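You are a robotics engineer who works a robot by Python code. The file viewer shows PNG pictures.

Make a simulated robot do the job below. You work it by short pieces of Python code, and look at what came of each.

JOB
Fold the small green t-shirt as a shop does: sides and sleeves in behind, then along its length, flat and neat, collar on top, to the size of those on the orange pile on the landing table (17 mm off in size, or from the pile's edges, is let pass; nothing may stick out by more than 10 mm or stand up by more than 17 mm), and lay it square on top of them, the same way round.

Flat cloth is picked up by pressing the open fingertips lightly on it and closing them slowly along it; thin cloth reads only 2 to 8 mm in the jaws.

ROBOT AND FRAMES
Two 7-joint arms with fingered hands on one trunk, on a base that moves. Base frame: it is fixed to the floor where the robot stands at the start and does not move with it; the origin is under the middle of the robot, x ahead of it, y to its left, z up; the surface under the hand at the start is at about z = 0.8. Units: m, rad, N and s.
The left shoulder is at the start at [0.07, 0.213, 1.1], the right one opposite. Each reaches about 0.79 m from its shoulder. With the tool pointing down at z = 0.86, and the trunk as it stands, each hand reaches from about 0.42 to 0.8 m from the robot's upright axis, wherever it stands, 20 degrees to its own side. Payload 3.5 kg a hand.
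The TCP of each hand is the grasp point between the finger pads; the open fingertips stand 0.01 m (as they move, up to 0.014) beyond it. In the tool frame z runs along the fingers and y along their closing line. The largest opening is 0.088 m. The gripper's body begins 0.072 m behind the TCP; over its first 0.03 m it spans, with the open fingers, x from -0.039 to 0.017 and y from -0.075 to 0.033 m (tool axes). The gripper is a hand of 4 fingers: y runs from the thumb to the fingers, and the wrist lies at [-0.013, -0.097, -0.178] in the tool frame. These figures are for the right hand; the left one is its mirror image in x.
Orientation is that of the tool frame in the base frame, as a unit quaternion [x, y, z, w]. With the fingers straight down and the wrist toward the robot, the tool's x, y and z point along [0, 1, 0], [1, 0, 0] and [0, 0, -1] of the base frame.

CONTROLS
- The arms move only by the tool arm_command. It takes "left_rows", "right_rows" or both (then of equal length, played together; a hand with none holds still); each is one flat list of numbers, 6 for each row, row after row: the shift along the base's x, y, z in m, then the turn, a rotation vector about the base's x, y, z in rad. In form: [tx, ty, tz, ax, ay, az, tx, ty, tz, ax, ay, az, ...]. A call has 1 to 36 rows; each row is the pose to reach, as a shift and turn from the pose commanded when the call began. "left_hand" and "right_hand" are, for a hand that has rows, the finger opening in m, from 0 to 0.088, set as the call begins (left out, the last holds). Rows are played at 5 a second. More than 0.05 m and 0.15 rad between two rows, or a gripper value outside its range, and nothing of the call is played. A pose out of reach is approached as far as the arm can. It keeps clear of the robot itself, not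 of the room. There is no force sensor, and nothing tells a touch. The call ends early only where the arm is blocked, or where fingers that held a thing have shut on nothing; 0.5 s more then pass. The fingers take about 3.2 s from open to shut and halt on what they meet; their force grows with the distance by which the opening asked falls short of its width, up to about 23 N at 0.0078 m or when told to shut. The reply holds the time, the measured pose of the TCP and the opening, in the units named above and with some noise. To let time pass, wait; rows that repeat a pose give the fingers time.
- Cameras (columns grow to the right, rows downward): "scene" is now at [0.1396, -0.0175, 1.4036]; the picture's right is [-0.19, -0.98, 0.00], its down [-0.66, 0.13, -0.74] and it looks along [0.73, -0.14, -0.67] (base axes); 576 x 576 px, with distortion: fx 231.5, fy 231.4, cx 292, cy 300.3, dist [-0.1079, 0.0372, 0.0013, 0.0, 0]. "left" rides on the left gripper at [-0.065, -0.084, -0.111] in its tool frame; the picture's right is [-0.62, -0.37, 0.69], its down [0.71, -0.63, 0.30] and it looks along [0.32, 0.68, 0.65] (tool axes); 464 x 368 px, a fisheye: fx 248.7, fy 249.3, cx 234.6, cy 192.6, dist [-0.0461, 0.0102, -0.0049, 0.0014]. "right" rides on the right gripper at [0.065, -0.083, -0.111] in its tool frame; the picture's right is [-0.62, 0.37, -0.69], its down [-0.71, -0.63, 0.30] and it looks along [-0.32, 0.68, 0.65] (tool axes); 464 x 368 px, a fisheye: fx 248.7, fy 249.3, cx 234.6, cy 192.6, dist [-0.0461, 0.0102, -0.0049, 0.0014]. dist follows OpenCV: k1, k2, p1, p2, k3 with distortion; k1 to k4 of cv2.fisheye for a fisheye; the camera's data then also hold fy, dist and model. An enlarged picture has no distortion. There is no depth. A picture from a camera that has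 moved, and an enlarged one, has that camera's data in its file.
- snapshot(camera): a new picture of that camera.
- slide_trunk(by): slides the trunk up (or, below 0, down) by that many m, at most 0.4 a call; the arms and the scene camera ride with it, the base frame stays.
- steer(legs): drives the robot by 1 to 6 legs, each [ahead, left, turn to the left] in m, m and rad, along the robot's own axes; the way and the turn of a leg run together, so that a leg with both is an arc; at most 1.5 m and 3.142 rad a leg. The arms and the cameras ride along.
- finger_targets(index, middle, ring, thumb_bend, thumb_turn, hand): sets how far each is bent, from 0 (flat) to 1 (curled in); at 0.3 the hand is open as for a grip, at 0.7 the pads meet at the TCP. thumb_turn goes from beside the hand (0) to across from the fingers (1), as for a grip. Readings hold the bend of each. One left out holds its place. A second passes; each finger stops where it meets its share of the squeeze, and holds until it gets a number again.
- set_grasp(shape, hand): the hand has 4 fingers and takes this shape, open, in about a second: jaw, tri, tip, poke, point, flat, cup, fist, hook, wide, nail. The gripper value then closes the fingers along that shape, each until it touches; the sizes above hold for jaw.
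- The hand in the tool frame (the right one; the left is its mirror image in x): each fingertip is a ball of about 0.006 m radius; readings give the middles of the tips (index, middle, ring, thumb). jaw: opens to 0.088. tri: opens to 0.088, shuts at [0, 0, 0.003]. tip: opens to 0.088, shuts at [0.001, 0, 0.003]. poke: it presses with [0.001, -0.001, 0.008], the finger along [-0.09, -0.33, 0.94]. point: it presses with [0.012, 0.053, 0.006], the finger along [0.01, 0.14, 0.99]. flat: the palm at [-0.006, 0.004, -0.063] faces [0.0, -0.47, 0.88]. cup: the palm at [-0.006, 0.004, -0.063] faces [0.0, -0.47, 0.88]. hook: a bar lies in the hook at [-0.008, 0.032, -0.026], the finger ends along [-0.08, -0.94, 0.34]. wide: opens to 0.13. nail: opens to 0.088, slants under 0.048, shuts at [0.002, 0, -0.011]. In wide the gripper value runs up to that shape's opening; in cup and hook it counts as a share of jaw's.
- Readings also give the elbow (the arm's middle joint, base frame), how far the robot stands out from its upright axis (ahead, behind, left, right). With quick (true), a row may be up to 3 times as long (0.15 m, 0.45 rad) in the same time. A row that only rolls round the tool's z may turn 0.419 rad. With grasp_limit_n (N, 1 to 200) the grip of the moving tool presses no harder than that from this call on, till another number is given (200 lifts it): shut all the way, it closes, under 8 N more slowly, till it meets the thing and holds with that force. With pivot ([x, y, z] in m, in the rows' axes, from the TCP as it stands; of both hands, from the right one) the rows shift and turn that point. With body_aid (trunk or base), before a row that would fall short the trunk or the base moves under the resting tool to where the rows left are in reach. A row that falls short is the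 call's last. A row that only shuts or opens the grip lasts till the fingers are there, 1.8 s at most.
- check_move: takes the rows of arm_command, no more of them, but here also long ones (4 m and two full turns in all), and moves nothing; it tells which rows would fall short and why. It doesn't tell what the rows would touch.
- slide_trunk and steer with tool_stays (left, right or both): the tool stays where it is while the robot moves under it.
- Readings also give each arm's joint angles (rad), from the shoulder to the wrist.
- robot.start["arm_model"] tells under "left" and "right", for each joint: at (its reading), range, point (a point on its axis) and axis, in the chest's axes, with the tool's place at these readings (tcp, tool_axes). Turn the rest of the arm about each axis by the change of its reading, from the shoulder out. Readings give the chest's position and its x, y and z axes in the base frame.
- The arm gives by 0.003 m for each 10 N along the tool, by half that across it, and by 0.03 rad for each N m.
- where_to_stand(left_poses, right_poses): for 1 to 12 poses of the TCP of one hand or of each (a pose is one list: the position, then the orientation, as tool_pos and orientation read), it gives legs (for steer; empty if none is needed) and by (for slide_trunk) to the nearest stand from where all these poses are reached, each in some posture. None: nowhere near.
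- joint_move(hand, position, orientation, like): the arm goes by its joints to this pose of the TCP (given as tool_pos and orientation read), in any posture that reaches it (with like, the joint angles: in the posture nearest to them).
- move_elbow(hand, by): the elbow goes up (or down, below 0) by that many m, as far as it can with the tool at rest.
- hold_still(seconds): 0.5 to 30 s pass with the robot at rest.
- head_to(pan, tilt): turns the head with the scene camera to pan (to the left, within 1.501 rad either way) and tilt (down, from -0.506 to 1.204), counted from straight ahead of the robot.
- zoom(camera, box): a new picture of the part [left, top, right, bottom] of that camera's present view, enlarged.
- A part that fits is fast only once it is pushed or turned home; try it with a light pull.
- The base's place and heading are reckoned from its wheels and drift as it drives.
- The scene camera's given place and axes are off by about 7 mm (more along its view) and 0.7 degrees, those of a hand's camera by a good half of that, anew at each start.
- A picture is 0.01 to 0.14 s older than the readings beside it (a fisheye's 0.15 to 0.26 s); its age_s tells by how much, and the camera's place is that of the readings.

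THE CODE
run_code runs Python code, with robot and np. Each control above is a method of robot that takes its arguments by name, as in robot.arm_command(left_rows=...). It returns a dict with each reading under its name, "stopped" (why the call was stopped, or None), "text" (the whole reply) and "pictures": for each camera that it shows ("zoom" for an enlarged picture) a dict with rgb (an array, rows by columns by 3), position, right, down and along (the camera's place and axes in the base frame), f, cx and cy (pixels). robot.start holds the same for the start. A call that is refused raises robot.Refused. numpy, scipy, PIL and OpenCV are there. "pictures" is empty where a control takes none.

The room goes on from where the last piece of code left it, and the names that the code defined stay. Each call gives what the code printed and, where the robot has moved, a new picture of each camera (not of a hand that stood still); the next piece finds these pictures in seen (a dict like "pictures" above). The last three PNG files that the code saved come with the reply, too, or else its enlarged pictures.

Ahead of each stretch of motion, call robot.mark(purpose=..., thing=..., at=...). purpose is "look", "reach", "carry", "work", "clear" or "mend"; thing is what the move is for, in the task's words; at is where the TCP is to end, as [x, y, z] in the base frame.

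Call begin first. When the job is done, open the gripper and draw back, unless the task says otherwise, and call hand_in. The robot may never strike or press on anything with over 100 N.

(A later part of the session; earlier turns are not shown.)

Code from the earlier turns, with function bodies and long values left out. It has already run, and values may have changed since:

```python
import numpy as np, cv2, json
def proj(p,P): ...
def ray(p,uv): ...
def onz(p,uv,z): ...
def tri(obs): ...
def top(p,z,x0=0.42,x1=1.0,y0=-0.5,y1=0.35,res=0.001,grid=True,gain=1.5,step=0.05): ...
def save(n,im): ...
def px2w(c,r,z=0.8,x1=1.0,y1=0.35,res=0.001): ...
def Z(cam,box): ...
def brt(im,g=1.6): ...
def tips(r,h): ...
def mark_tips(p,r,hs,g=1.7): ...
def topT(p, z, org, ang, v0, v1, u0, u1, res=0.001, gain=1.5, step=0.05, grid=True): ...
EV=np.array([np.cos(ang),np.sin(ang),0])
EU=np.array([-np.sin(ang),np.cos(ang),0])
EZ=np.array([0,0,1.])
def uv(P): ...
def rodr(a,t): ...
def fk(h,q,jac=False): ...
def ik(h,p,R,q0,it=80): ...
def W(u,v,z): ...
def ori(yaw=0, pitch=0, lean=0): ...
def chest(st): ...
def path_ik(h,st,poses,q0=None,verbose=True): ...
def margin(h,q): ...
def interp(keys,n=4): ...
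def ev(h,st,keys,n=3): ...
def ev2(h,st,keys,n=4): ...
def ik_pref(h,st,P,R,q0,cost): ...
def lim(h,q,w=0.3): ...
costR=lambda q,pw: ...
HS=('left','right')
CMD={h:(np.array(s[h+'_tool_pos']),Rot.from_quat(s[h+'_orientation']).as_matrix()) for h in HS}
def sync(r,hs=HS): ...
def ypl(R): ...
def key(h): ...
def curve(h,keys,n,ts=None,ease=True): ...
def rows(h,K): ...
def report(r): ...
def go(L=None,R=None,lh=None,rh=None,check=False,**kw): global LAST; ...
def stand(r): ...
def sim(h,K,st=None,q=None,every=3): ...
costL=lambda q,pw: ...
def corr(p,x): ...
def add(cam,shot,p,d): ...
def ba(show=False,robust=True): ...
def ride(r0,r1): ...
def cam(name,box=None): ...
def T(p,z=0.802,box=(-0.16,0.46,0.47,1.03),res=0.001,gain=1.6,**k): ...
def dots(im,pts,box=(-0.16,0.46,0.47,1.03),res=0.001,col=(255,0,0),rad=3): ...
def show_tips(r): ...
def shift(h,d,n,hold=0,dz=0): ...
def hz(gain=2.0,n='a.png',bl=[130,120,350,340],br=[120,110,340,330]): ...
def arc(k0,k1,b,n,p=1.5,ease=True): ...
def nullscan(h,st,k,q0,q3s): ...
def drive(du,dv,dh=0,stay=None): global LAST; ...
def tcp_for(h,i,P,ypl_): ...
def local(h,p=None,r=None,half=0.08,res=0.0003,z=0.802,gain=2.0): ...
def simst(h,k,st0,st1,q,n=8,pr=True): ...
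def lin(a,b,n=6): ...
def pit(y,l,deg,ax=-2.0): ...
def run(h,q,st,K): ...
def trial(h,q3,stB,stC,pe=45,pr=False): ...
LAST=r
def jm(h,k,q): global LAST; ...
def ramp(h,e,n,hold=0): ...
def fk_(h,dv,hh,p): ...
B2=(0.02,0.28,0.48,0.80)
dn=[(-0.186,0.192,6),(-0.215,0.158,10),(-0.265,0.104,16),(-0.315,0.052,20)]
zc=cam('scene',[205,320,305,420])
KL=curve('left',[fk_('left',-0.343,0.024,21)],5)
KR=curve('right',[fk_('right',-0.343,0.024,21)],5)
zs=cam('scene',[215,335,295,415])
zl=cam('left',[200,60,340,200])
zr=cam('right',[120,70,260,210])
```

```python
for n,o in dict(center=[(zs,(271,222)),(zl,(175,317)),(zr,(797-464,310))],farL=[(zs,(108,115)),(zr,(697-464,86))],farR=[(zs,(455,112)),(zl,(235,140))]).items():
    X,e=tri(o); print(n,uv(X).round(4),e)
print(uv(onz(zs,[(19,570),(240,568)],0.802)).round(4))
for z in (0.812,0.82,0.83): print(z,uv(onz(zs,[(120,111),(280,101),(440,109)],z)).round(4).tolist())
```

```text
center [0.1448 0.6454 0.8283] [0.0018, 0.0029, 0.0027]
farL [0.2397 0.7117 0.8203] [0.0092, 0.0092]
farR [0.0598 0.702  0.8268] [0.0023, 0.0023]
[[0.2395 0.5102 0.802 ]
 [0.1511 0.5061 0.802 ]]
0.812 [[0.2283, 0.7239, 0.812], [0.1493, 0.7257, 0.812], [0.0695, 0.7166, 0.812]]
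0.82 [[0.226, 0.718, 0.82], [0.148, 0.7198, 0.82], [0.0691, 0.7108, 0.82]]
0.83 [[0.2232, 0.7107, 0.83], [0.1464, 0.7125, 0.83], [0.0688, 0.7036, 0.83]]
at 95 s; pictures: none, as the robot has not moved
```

```python
dn=[(-0.285,0.086,18),(-0.218,0.160,10),(-0.285,0.094,16),(-0.353,0.026,19)]
KL=curve('left',[fk_('left',*a) for a in dn],22,ts=[0,0.24,0.48,0.72,1]); KR=curve('right',[fk_('right',*a) for a in dn],22,ts=[0,0.24,0.48,0.72,1])
sim('left',KL,every=11); sim('right',KR,every=11)
robot.mark(purpose='mend',thing='set the lengthwise fold of the green t-shirt to size',at=[float(x) for x in W(*KR[-1][:3])])
r=go(KL,KR)
zs=cam('scene',[212,340,296,424]); zl=cam('left',[200,60,340,200]); zr=cam('right',[120,70,260,210])
save('a.png',brt(zs['rgb'],1.6)); save('b.png',np.hstack([brt(zl['rgb'],1.8),brt(zr['rgb'],1.8)]))
```

```text
l 0 [  0.206   0.577   0.842 -20.994  19.983   0.359] e 0.0 q [ 1.95  0.09  0.01  2.02 -0.7   0.83 -0.94] elb [0.33 0.42 1.25] j5 [0.32 0.43 1.03]
l 11 [  0.2     0.685   0.96  -20.806  10.856  -2.593] e 0.0 q [ 2.27  0.01  0.13  1.68 -0.27  0.15 -0.38] elb [0.3  0.38 1.34] j5 [0.29 0.53 1.17]
l 21 [  0.207   0.563   0.839 -20.997  18.14   -0.239] e 0.0 q [ 1.96  0.11  0.02  2.06 -0.68  0.82 -0.95] elb [0.33 0.41 1.25] j5 [0.32 0.42 1.03]
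r 0 [ 0.099  0.563  0.837 15.932 19.87  -0.698] e 0.0 q [ 1.79 -0.19  0.73  1.95  1.15  1.    0.56] elb [-0.05  0.47  1.21] j5 [0.08 0.41 1.04]
r 11 [ 0.092  0.671  0.955 15.783 10.794  2.407] e 0.0 q [ 2.16  0.11  0.74  1.78  0.62  0.39 -0.08] elb [-0.14  0.45  1.31] j5 [0.03 0.52 1.18]
r 21 [ 0.1    0.549  0.834 15.942 18.037 -0.07 ] e 0.0 q [ 1.8  -0.22  0.73  1.98  1.16  0.97  0.63] elb [-0.04  0.46  1.21] j5 [0.08 0.4  1.04]
t 99.7 stopped None base [0.1091, 0.0018, -0.238] chest z 1.1695
left uvz [0.2081 0.564  0.8398] d(mm) [0.9 1.  0.3] ypl [-21.   18.   -0.5] w 0.0 elbow [0.332 0.415 1.254] q [ 1.96  0.11  0.01  2.07 -0.7   0.82 -0.97]
right uvz [0.1001 0.5497 0.834 ] d(mm) [ 0.4  0.7 -0.5] ypl [16.  17.9  0.2] w 0.0 elbow [-0.036  0.466  1.213] q [ 1.8  -0.23  0.73  1.99  1.18  0.97  0.65]
at 100 s; pictures: scene, right, left, a.png, b.png
```

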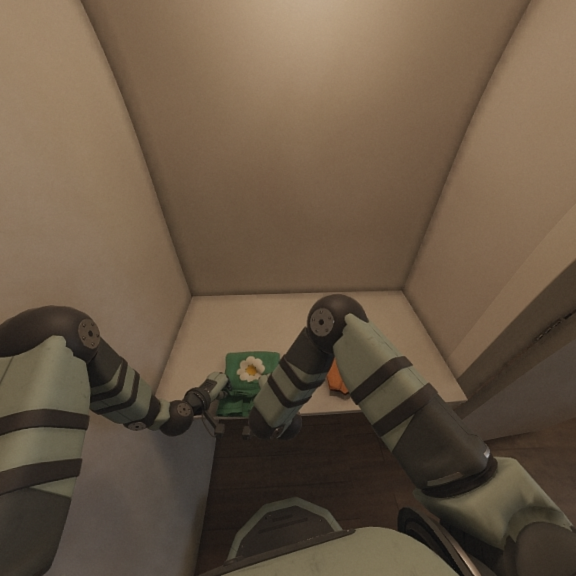

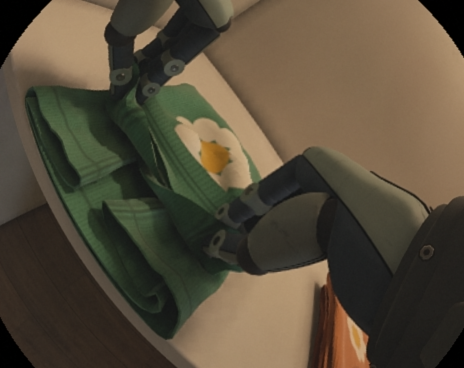

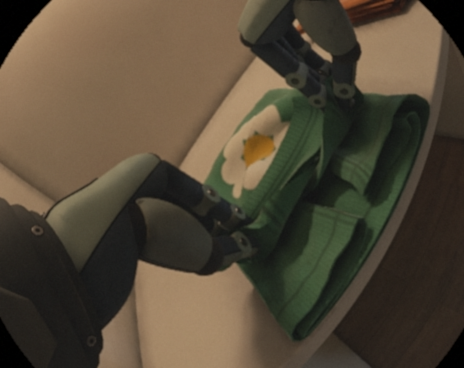

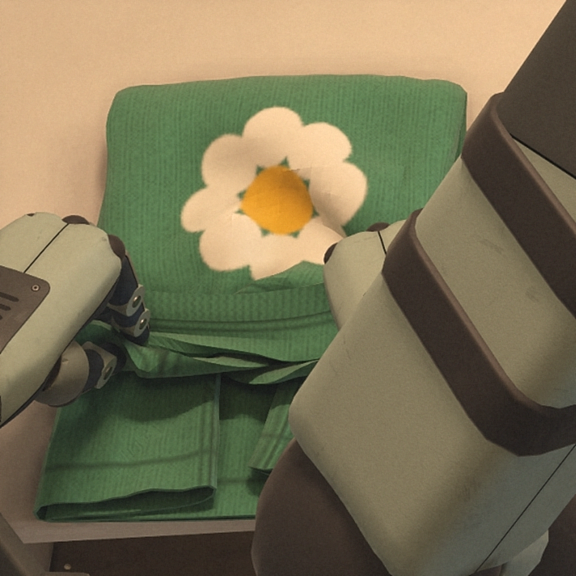

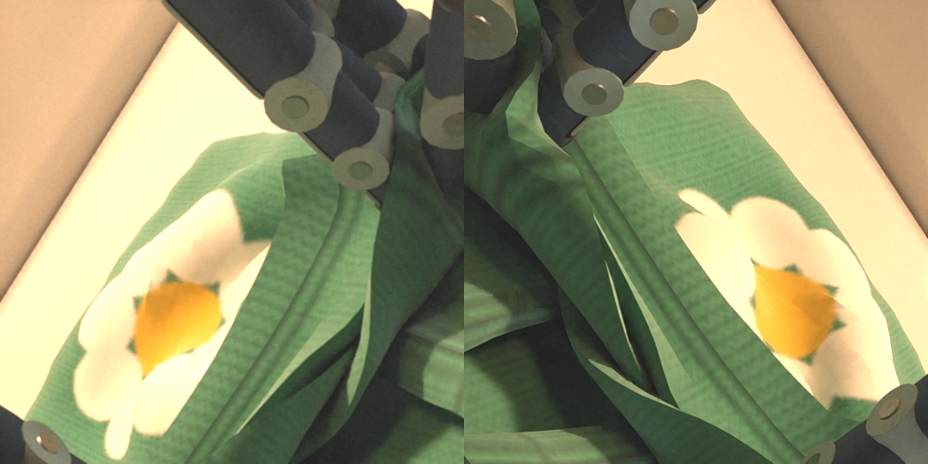

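```python
for n,o in dict(center=[(zs,(278,200)),(zl,(177,320)),(zr,(792-464,313))]).items():
    X,e=tri(o); print(n,uv(X).round(4),e)
print(uv(onz(zs,[(37,520),(240,519)],0.802)).round(4))
KL=curve('left',[fk_('left',-0.369,0.030,6)],6,ease=False); KR=curve('right',[fk_('right',-0.369,0.030,6)],6,ease=False)
sim('left',KL,every=11); sim('right',KR,every=11)
robot.mark(purpose='clear',thing='let go of the collar end of the green t-shirt',at=[float(x) for x in W(*KR[-1][:3])])
r=go(KL,KR,lh=0.03,rh=0.03)
zs=cam('scene',[212,340,296,424]); save('a.png',brt(zs['rgb'],1.6)); hz(n='b.png',bl=[170,40,450,320],br=[14,40,294,320])
for h in HS: print(uv(tips(LAST,h)).round(4).tolist())
```

```text
center [0.1454 0.6339 0.8269] [0.0013, 0.0028, 0.003]
[[0.2401 0.5047 0.802 ]
 [0.1548 0.5004 0.802 ]]
l 0 [  0.207   0.56    0.84  -20.916  16.076  -0.902] e 0.0 q [ 1.99  0.1   0.02  2.07 -0.62  0.79 -0.88] elb [0.33 0.41 1.26] j5 [0.32 0.43 1.04]
l 5 [  0.208   0.547   0.844 -20.513   5.753  -4.219] e 0.0 q [ 2.1   0.05  0.05  2.07 -0.41  0.57 -0.62] elb [0.31 0.4  1.29] j5 [0.3  0.44 1.07]
r 0 [ 0.1    0.546  0.835 15.869 15.984  0.628] e 0.0 q [ 1.83 -0.2   0.73  2.    1.1   0.93  0.58] elb [-0.04  0.47  1.22] j5 [0.08 0.4  1.04]
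r 5 [ 0.101  0.533  0.838 15.505  5.72   4.119] e 0.0 q [ 1.91 -0.07  0.77  2.03  0.86  0.75  0.35] elb [-0.08  0.47  1.25] j5 [0.06 0.42 1.08]
t 102.2 stopped None base [0.1091, 0.0018, -0.238] chest z 1.1697
left uvz [0.2095 0.5483 0.8439] d(mm) [1.4 1.3 0.4] ypl [-20.5   5.6  -4.3] w 0.0299 elbow [0.31  0.405 1.294] q [ 2.11  0.04  0.03  2.08 -0.42  0.57 -0.63]
right uvz [0.1015 0.5335 0.8379] d(mm) [ 0.9  0.5 -0.6] ypl [15.5  5.5  4.4] w 0.0299 elbow [-0.083  0.477  1.242] q [ 1.89 -0.06  0.79  2.04  0.88  0.76  0.35]
[[0.1974, 0.5664, 0.8437], [0.2103, 0.5716, 0.8423], [0.2239, 0.576, 0.8442], [0.2158, 0.5276, 0.8383]]
[[0.1124, 0.5525, 0.8374], [0.0985, 0.556, 0.8358], [0.0846, 0.5608, 0.8382], [0.0963, 0.5129, 0.833]]
at 102 s; pictures: scene, right, left, a.png, b.png
```

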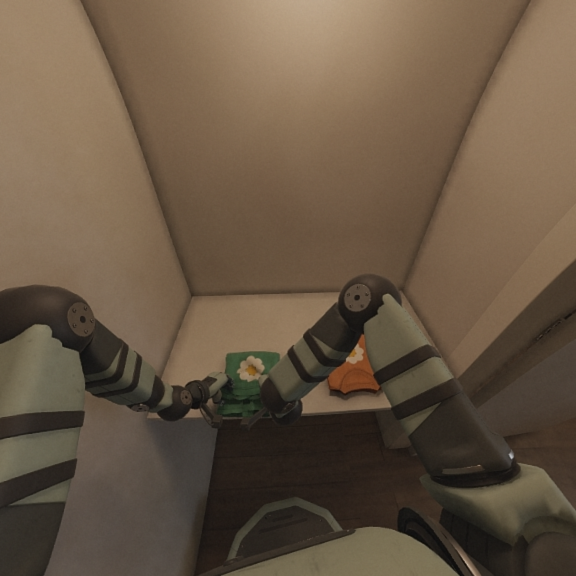

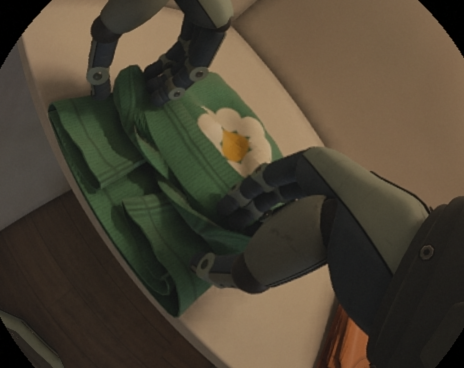

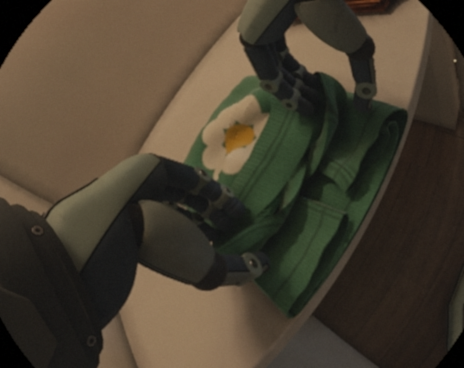

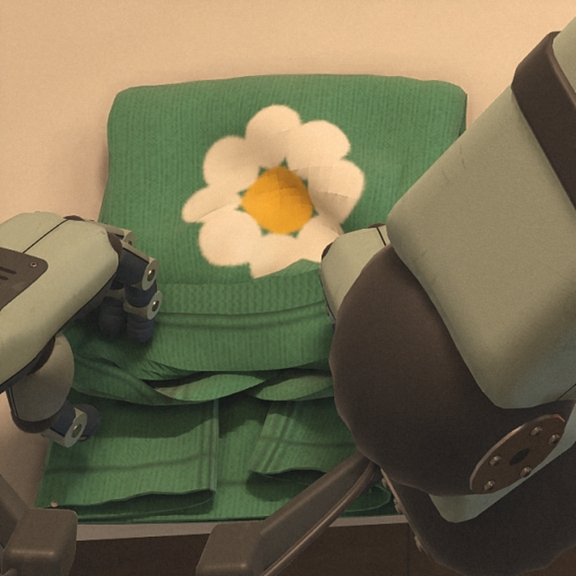

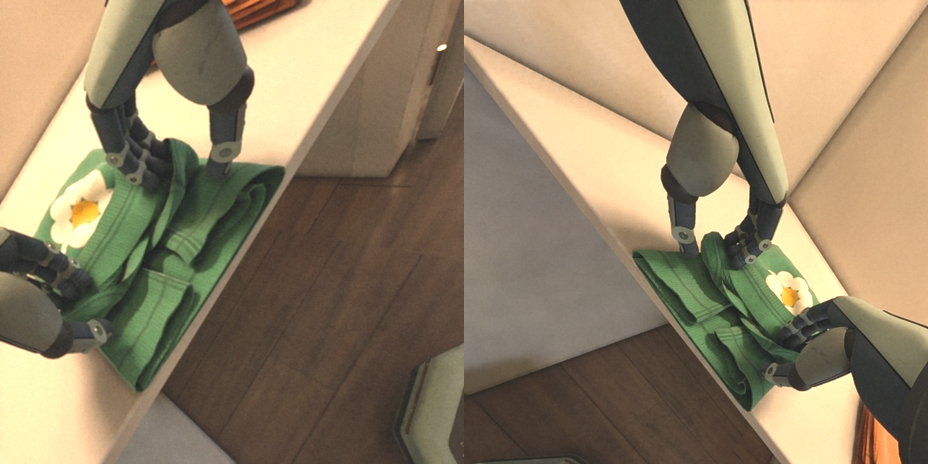

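```python
zl=cam('left',[190,50,370,230]); zr=cam('right',[105,50,295,240]); zs=cam('scene',[222,362,282,422])
save('a.png',np.hstack([cv2.resize(brt(zl['rgb'],2),None,fx=1.5,fy=1.5,interpolation=cv2.INTER_CUBIC),cv2.resize(brt(zr['rgb'],2),None,fx=1.5,fy=1.5,interpolation=cv2.INTER_CUBIC)])); save('b.png',brt(zs['rgb'],2))
```

```text
at 102 s; pictures: a.png, b.png
```

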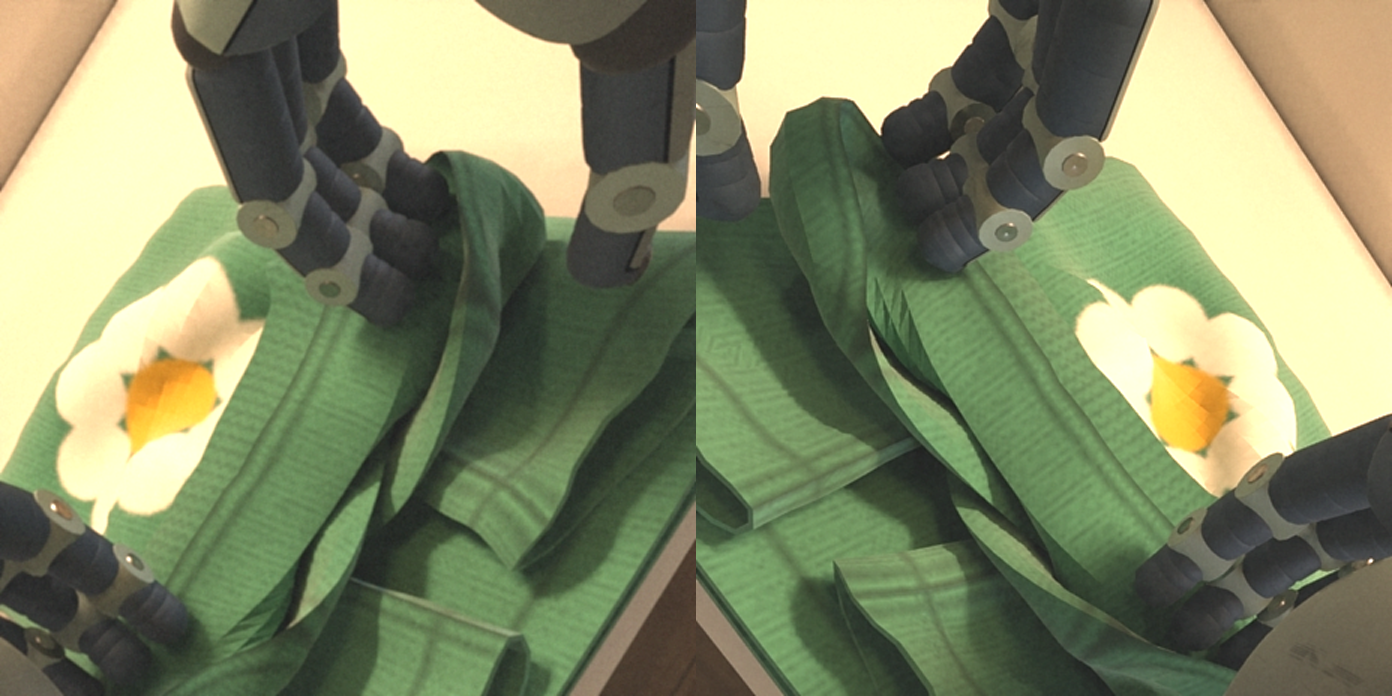

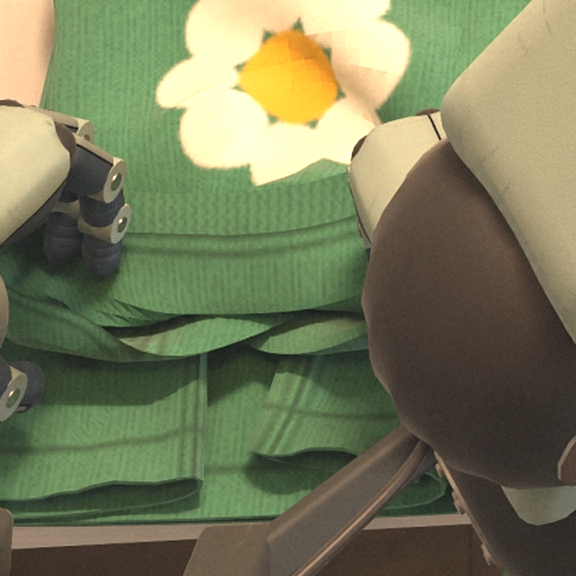

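```python
def tri_curve(p1,px,p2,cv_):
    cv_=np.array(cv_,float); t=np.linspace(0,len(cv_)-1,200); C=np.stack([np.interp(t,np.arange(len(cv_)),cv_[:,i]) for i in (0,1)],1)
    res=[tri([(p1,px),(p2,c)]) for c in C]; i=int(np.argmin([sum(e) for X,e in res])); return uv(res[i][0]).round(4),res[i][1]
eL=np.array([(262,250),(267,300),(255,360),(215,430),(180,505),(140,545)])/1.5; eR=np.array([(330,250),(364,300),(390,355),(440,430),(485,485),(520,500)])/1.5
for px in ((150,194),(240,190),(330,183)):
    print(px,tri_curve(zs,px,zl,eL),tri_curve(zs,px,zr,eR))
for c in eL[1:5]: print('LR',tri_curve(zl,c,zr,eR))
print('petal notch',tri([(zs,(188,108)),(zl,np.array((99,495))/1.5)])[0]@np.c_[EU,EV,EZ])
cL=np.array([(440,350),(400,415),(340,490),(295,575)])/1.5; cR=np.array([(205,290),(245,385),(290,460),(350,560)])/1.5
for c in cL[1:]: print('crease',tri_curve(zl,c,zr,cR))
print('flower',uv(tri([(zl,np.array((170,403))/1.5),(zr,np.array((494,403))/1.5)])[0]))
print('tipR',uv(onz(zl,np.array((243,232))/1.5,0.835)),uv(onz(zl,np.array((243,232))/1.5,0.825)))
```

```text
(150, 194) (array([0.1852, 0.5859, 0.8427]), [0.0, 0.0]) (array([0.1869, 0.5898, 0.8355]), [0.0001, 0.0001])
(240, 190) (array([0.157 , 0.587 , 0.8402]), [0.0, 0.0]) (array([0.1587, 0.5928, 0.8297]), [0.0001, 0.0001])
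(330, 183) (array([0.1272, 0.5841, 0.847 ]), [0.0, 0.0]) (array([0.1294, 0.5931, 0.8306]), [0.0, 0.0])
LR (array([0.117 , 0.5916, 0.8417]), [0.0026, 0.0026])
LR (array([0.1187, 0.623 , 0.8151]), [0.0, 0.0])
LR (array([0.1238, 0.7037, 0.7539]), [0.0001, 0.0001])
LR (array([0.1632, 0.6738, 0.7717]), [0.0, 0.0])
petal notch [0.17854093 0.61824654 0.83971962]
crease (array([0.1616, 0.4901, 0.8905]), [0.0024, 0.0024])
crease (array([0.1682, 0.5016, 0.8796]), [0.0026, 0.0026])
crease (array([0.1783, 0.5179, 0.8621]), [0.0015, 0.0015])
flower [0.14496413 0.62682619 0.82948788]
tipR [[0.08826608 0.63552915 0.835     ]] [[0.0796883  0.65243417 0.825     ]]
at 102 s; pictures: none, as the robot has not moved
```

```python
kL=[tcp_for('left',0,(0.196,0.548,0.8400),(-20,-3,-6)),tcp_for('left',0,(0.196,0.524,0.8355),(-20,-8,-6))]
kR=[tcp_for('right',0,(0.113,0.535,0.8345),(15,-3,6)),tcp_for('right',0,(0.113,0.511,0.8305),(15,-8,6))]
KL=curve('left',kL,8); KR=curve('right',kR,8)
sim('left',KL,every=11); sim('right',KR,every=11)
robot.mark(purpose='work',thing='turn down the collar of the green t-shirt',at=[float(x) for x in W(*KR[-1][:3])])
r=go(KL,KR)
zs=cam('scene',[212,340,296,424]); save('a.png',brt(zs['rgb'],1.6)); hz(n='b.png',bl=[150,40,410,300],br=[54,40,314,300])
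```

```text
l 0 [  0.208   0.545   0.843 -20.411   4.405  -4.571] e 0.0 q [ 2.11  0.03  0.04  2.07 -0.4   0.54 -0.59] elb [0.31 0.4  1.3 ] j5 [0.3  0.44 1.08]
l 7 [  0.208   0.507   0.841 -20.     -8.     -6.   ] e 0.0 q [ 2.18 -0.04  0.05  2.1  -0.28  0.34 -0.44] elb [0.29 0.4  1.31] j5 [0.28 0.44 1.1 ]
r 0 [ 0.101  0.531  0.838 15.405  4.376  4.491] e 0.0 q [ 1.9  -0.05  0.79  2.03  0.85  0.73  0.31] elb [-0.09  0.48  1.24] j5 [0.06 0.43 1.08]
r 7 [ 0.102  0.493  0.836 15.    -8.     6.   ] e 0.0 q [1.92 0.   0.85 2.05 0.81 0.5  0.26] elb [-0.1   0.48  1.25] j5 [0.05 0.43 1.1 ]
t 104.6 stopped None base [0.1091, 0.0018, -0.238] chest z 1.1697
left uvz [0.2095 0.5075 0.8405] d(mm) [ 1.2  0.9 -0.1] ypl [-20.   -8.1  -6.4] w 0.0299 elbow [0.287 0.398 1.314] q [ 2.18 -0.03  0.04  2.11 -0.3   0.34 -0.46]
right uvz [0.1019 0.4928 0.836 ] d(mm) [-0.  -0.   0.2] ypl [15.  -8.3  6.4] w 0.0299 elbow [-0.1    0.478  1.252] q [ 1.92 -0.    0.85  2.06  0.81  0.5   0.27]
at 105 s; pictures: scene, right, left, a.png, b.png
```

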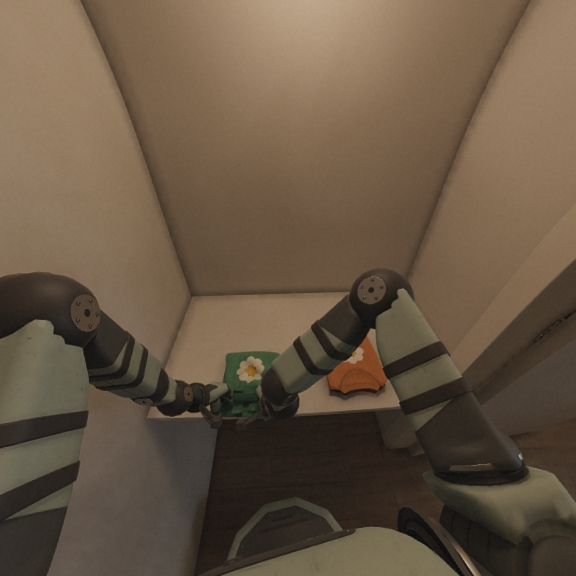

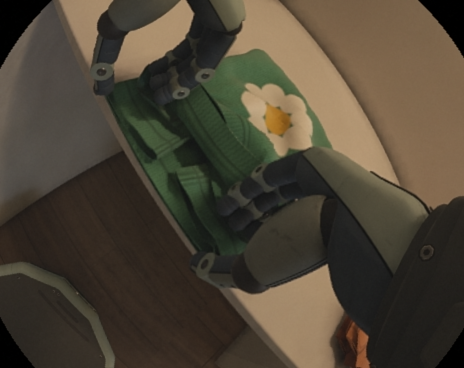

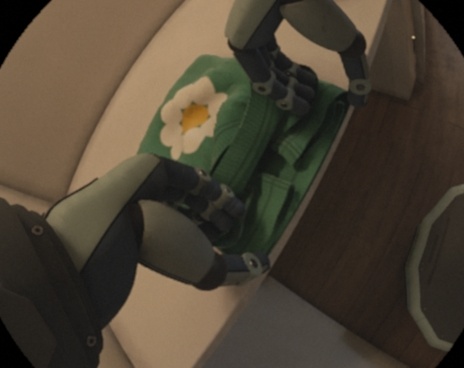

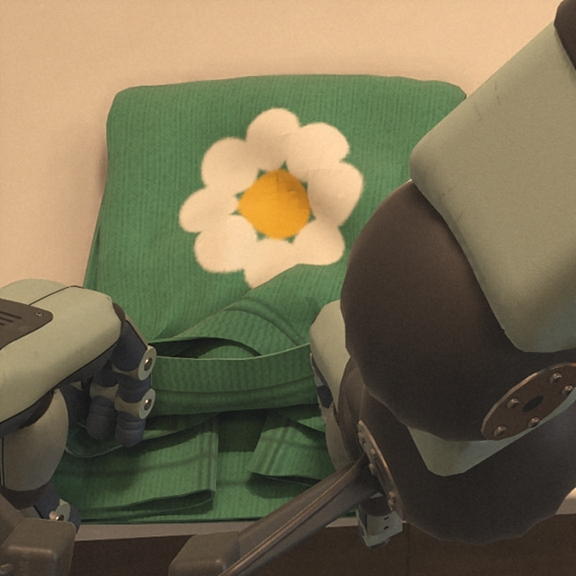

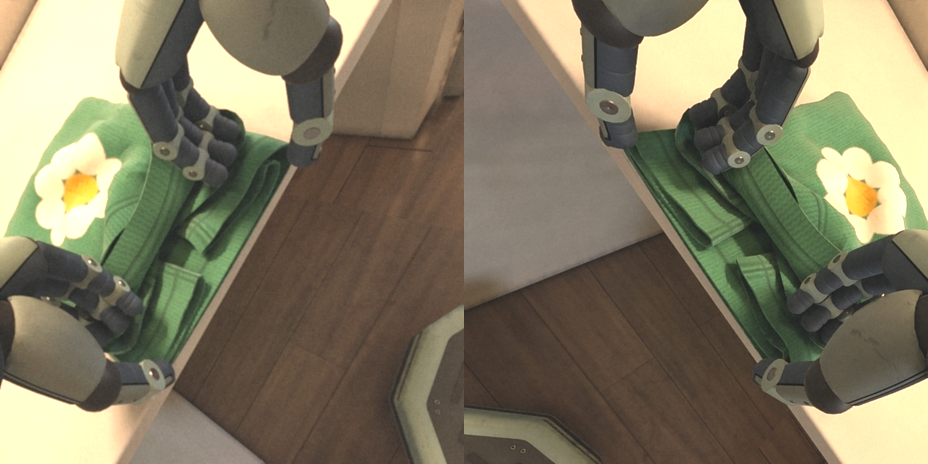

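```python
zl=cam('left',[160,60,340,240]); zr=cam('right',[120,60,300,240]); zs=cam('scene',[218,366,278,426])
save('a.png',np.hstack([cv2.resize(brt(zl['rgb'],2.3),None,fx=1.5,fy=1.5,interpolation=cv2.INTER_CUBIC),cv2.resize(brt(zr['rgb'],2.3),None,fx=1.5,fy=1.5,interpolation=cv2.INTER_CUBIC)])); save('b.png',brt(zs['rgb'],2.3))
for h in HS: print(uv(tips(LAST,h)).round(4).tolist())
```

```text
[[0.1972, 0.5249, 0.8355], [0.2102, 0.5299, 0.8336], [0.2236, 0.5349, 0.835], [0.2162, 0.4863, 0.8402]]
[[0.113, 0.5109, 0.8306], [0.0991, 0.5142, 0.8287], [0.0853, 0.5197, 0.8302], [0.0963, 0.4718, 0.8363]]
at 109 s; pictures: a.png, b.png
```

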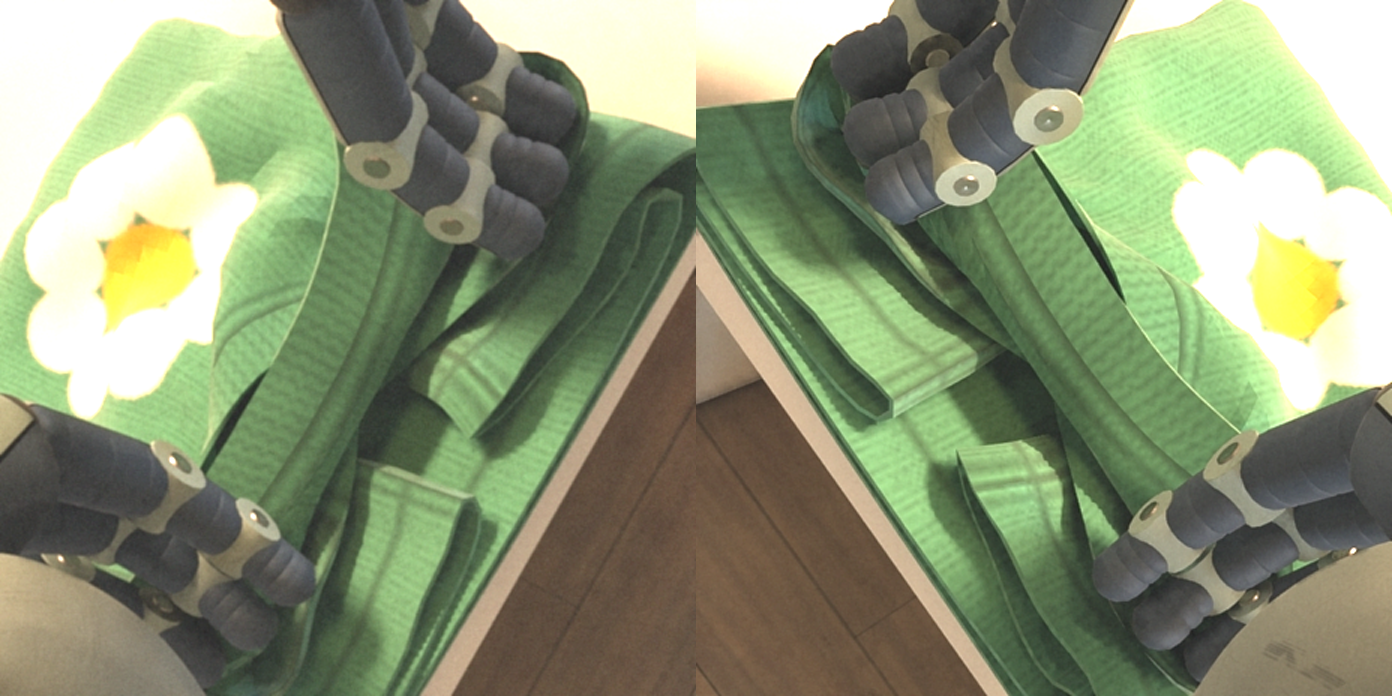

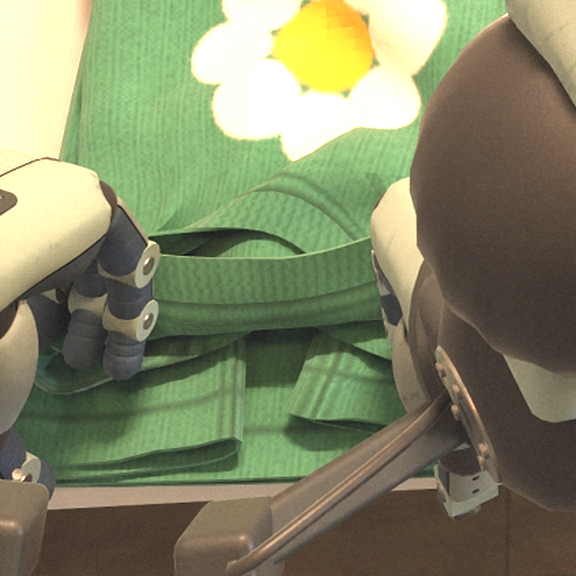

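```python
KL=curve('left',[tcp_for('left',0,(0.197,0.488,0.831),(-20,-10,-6))],6); KR=curve('right',[tcp_for('right',0,(0.112,0.475,0.826),(15,-10,6))],6)
sim('left',KL,every=11); sim('right',KR,every=11)
r=go(KL,KR)
zl=cam('left',[130,60,310,240]); zr=cam('right',[150,60,330,240]); zs=cam('scene',[212,340,296,424])
save('a.png',np.hstack([cv2.resize(brt(zl['rgb'],2.0),None,fx=1.3,fy=1.3,interpolation=cv2.INTER_CUBIC),cv2.resize(brt(zr['rgb'],2.0),None,fx=1.3,fy=1.3,interpolation=cv2.INTER_CUBIC)])); save('b.png',brt(zs['rgb'],1.8))
```

```text
l 0 [  0.208   0.503   0.84  -20.     -8.204  -6.   ] e 0.0 q [ 2.18 -0.04  0.05  2.11 -0.29  0.34 -0.44] elb [0.29 0.4  1.32] j5 [0.28 0.44 1.1 ]
l 5 [  0.209   0.471   0.837 -20.    -10.     -6.   ] e 0.0 q [ 2.19 -0.04  0.05  2.21 -0.29  0.4  -0.47] elb [0.28 0.4  1.32] j5 [0.28 0.42 1.1 ]
r 0 [ 0.102  0.489  0.835 15.    -8.204  6.   ] e 0.0 q [ 1.92 -0.    0.85  2.06  0.81  0.5   0.27] elb [-0.1   0.48  1.25] j5 [0.05 0.43 1.1 ]
r 5 [  0.101   0.457   0.832  15.    -10.      6.   ] e 0.0 q [ 1.91 -0.05  0.87  2.13  0.86  0.52  0.38] elb [-0.08  0.47  1.25] j5 [0.06 0.4  1.09]
t 113.8 stopped None base [0.1091, 0.0018, -0.238] chest z 1.1697
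left uvz [0.2104 0.4719 0.8369] d(mm) [1.2 1.1 0.1] ypl [-20.3 -10.1  -6.6] w 0.0299 elbow [0.289 0.397 1.316] q [ 2.19 -0.02  0.04  2.21 -0.3   0.39 -0.49]
right uvz [0.1013 0.4572 0.8319] d(mm) [ 0.4  0.1 -0.1] ypl [ 14.6 -10.2   6.3] w 0.0299 elbow [-0.083  0.474  1.25 ] q [ 1.92 -0.06  0.87  2.13  0.87  0.52  0.4 ]
at 114 s; pictures: scene, right, left, a.png, b.png
```

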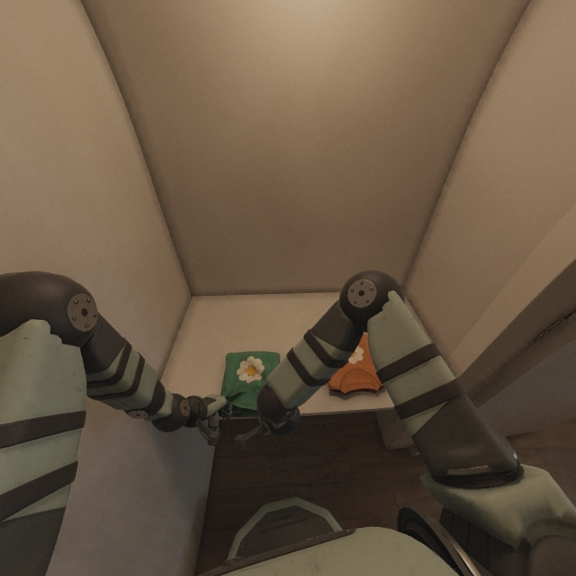

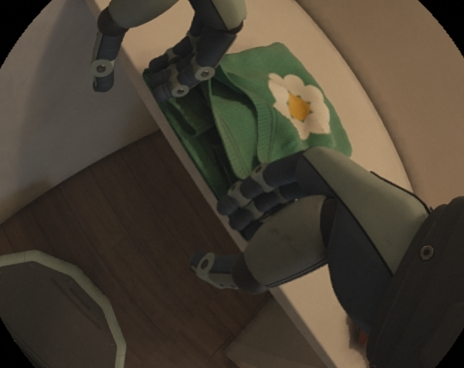

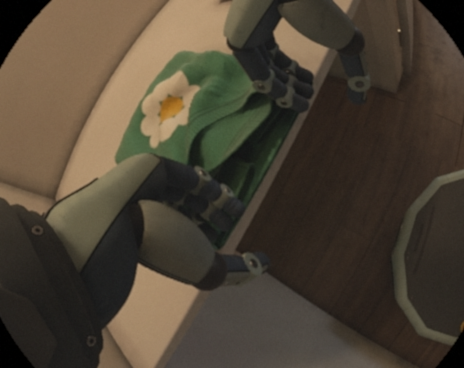

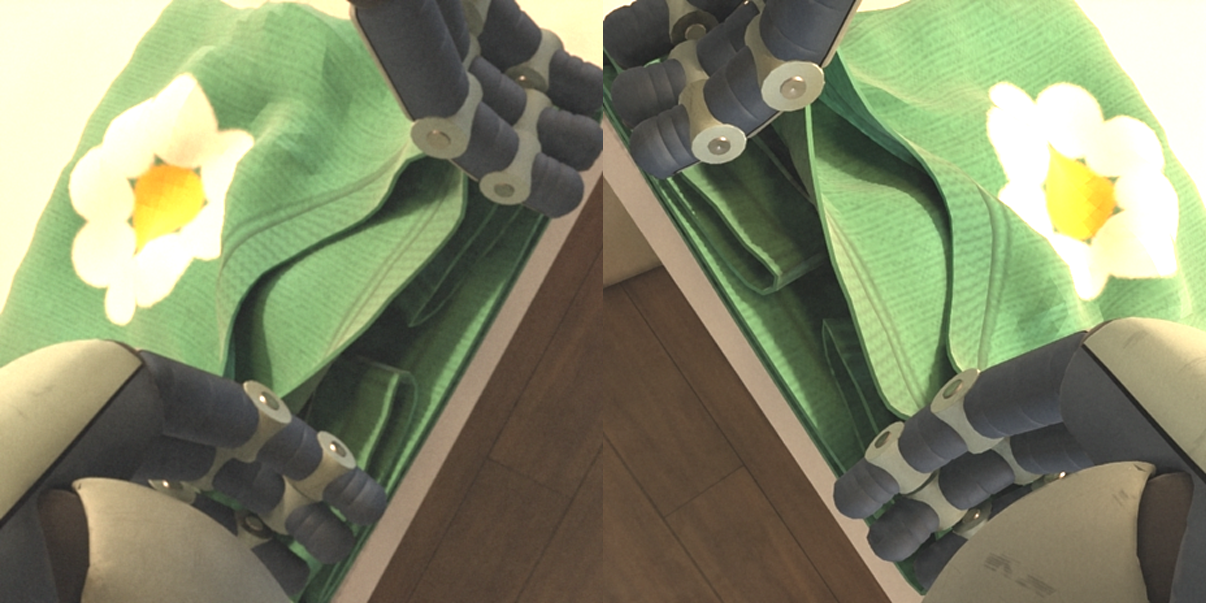

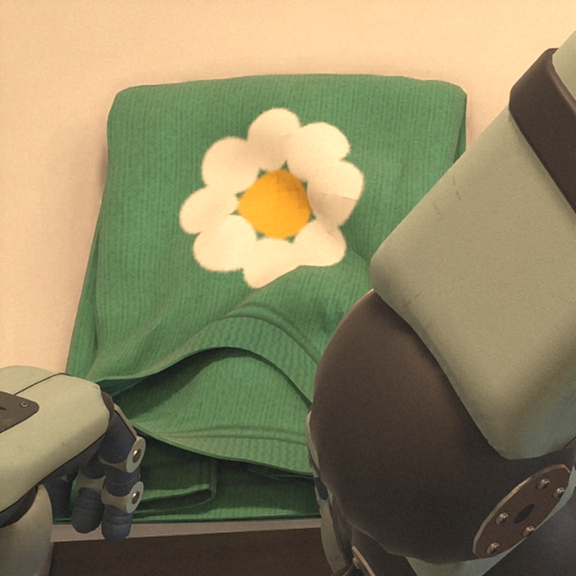

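```python
KL=curve('left',[(0.212,0.455,0.845,-20,0,-6),(0.208,0.475,0.89,-20,0,-6),(0.205,0.51,0.90,-20,0,-6)],10,ts=[0,0.35,0.7,1])
KR=curve('right',[(0.097,0.441,0.840,15,0,6),(0.095,0.465,0.885,15,0,6),(0.095,0.50,0.895,15,0,6)],10,ts=[0,0.35,0.7,1])
sim('left',KL,every=3); sim('right',KR,every=3)
```

```text
l 0 [  0.21    0.466   0.837 -20.     -7.834  -6.   ] e 0.0 q [ 2.18 -0.01  0.04  2.24 -0.31  0.47 -0.52] elb [0.29 0.4  1.31] j5 [0.29 0.41 1.09]
l 3 [  0.212   0.455   0.846 -20.      0.     -6.   ] e 0.0 q [ 2.15  0.11  0.    2.36 -0.46  0.67 -0.76] elb [0.33 0.39 1.3 ] j5 [0.31 0.38 1.08]
l 6 [  0.207   0.48    0.893 -20.      0.     -6.   ] e 0.0 q [ 2.35  0.04  0.02  2.35 -0.38  0.51 -0.58] elb [0.3  0.37 1.36] j5 [0.3  0.4  1.13]
l 9 [  0.205   0.51    0.9   -20.      0.     -6.   ] e 0.0 q [ 2.36  0.01  0.04  2.25 -0.35  0.42 -0.5 ] elb [0.29 0.36 1.36] j5 [0.29 0.42 1.14]
r 0 [ 0.1    0.452  0.832 15.    -7.834  6.   ] e 0.0 q [ 1.92 -0.09  0.87  2.16  0.9   0.57  0.46] elb [-0.07  0.47  1.25] j5 [0.06 0.39 1.09]
r 3 [ 0.097  0.441  0.841 15.     0.     6.   ] e 0.0 q [ 1.93 -0.24  0.87  2.25  1.09  0.72  0.79] elb [-0.03  0.45  1.25] j5 [0.07 0.34 1.08]
r 6 [ 0.095  0.471  0.888 15.     0.     6.   ] e 0.0 q [ 2.06 -0.07  0.94  2.28  1.02  0.6   0.6 ] elb [-0.08  0.46  1.29] j5 [0.05 0.37 1.13]
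r 9 [ 0.095  0.5    0.895 15.     0.     6.   ] e 0.0 q [2.07 0.02 0.93 2.21 0.94 0.56 0.42] elb [-0.11  0.46  1.29] j5 [0.05 0.4  1.14]
at 114 s; pictures: none, as the robot has not moved
```

```python
robot.mark(purpose='clear',thing='hands off the collar of the green t-shirt',at=[float(x) for x in CMD['right'][0]+W(-0.045,-0.045,0)])
r=drive(-0.045,-0.045,0); sync(r)
zs=cam('scene',[190,320,300,430]); B3=(0.02,0.28,0.46,0.76)
save('a.png',brt(zs['rgb'],1.8)); save('b.png',T(zs,0.818,B3,0.0005,step=0.02)); hz(n='c.png',bl=[60,60,300,300],br=[160,20,400,260])
```

```text
t 115.6 stopped None base [0.0504, -0.0291, -0.238] chest z 1.1697
left uvz [0.1642 0.4272 0.8364] d(mm) [ 5.2 -0.3 -0.4] ypl [-20.4 -10.1  -6.6] w 0.0299 elbow [0.242 0.352 1.316] q [ 2.19 -0.02  0.04  2.21 -0.3   0.39 -0.49]
right uvz [0.0558 0.4124 0.8318] d(mm) [ 5.2 -1.4 -0.2] ypl [ 14.6 -10.2   6. ] w 0.0299 elbow [-0.127  0.428  1.25 ] q [ 1.92 -0.06  0.87  2.13  0.87  0.52  0.41]
[-0.009  0.058  7.864  1.17 ]
at 116 s; pictures: scene, right, left, a.png, b.png, c.png
```

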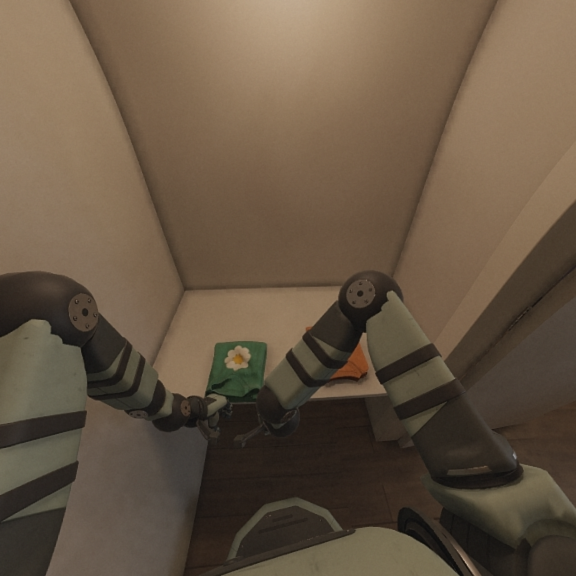

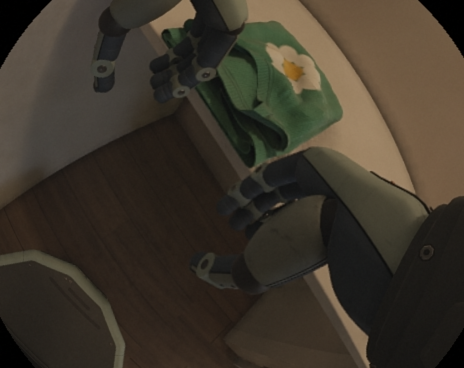

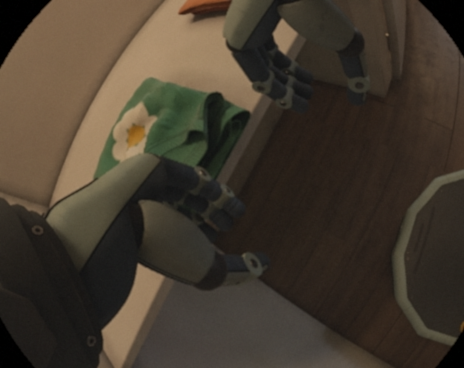

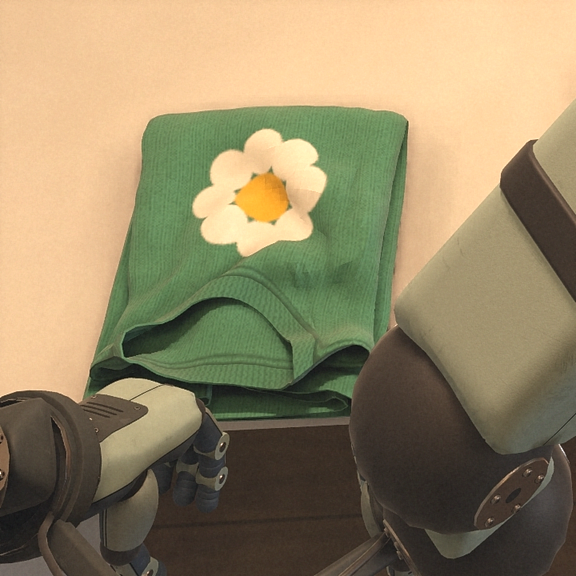

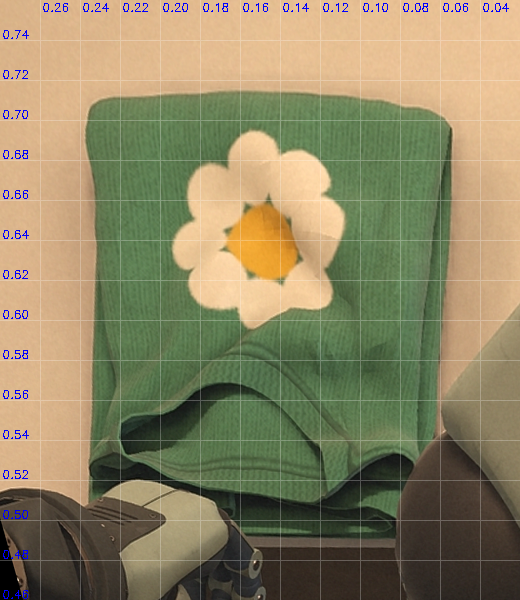

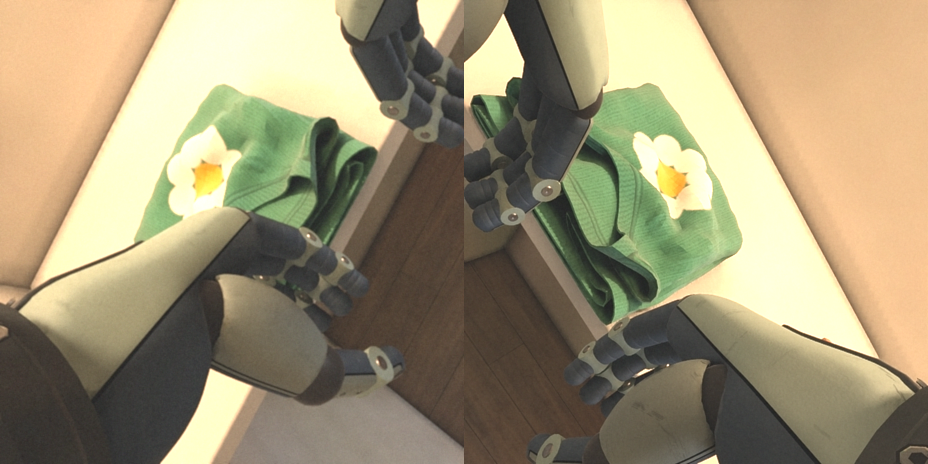

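```python
zl=cam('left',[140,70,260,190]); zr=cam('right',[160,20,350,180]); zs=cam('scene',[200,338,272,410])
up=lambda im,f: cv2.resize(im,None,fx=f,fy=f,interpolation=cv2.INTER_CUBIC)
save('a.png',up(brt(zl['rgb'],2.0),1.5)); save('b.png',up(brt(zr['rgb'],2.0),2)); save('c.png',up(brt(zs['rgb'],1.9),1.5))
print(zl['rgb'].shape,zr['rgb'].shape)
```

```text
(464, 464, 3) (464, 464, 3)
at 116 s; pictures: a.png, b.png, c.png
```

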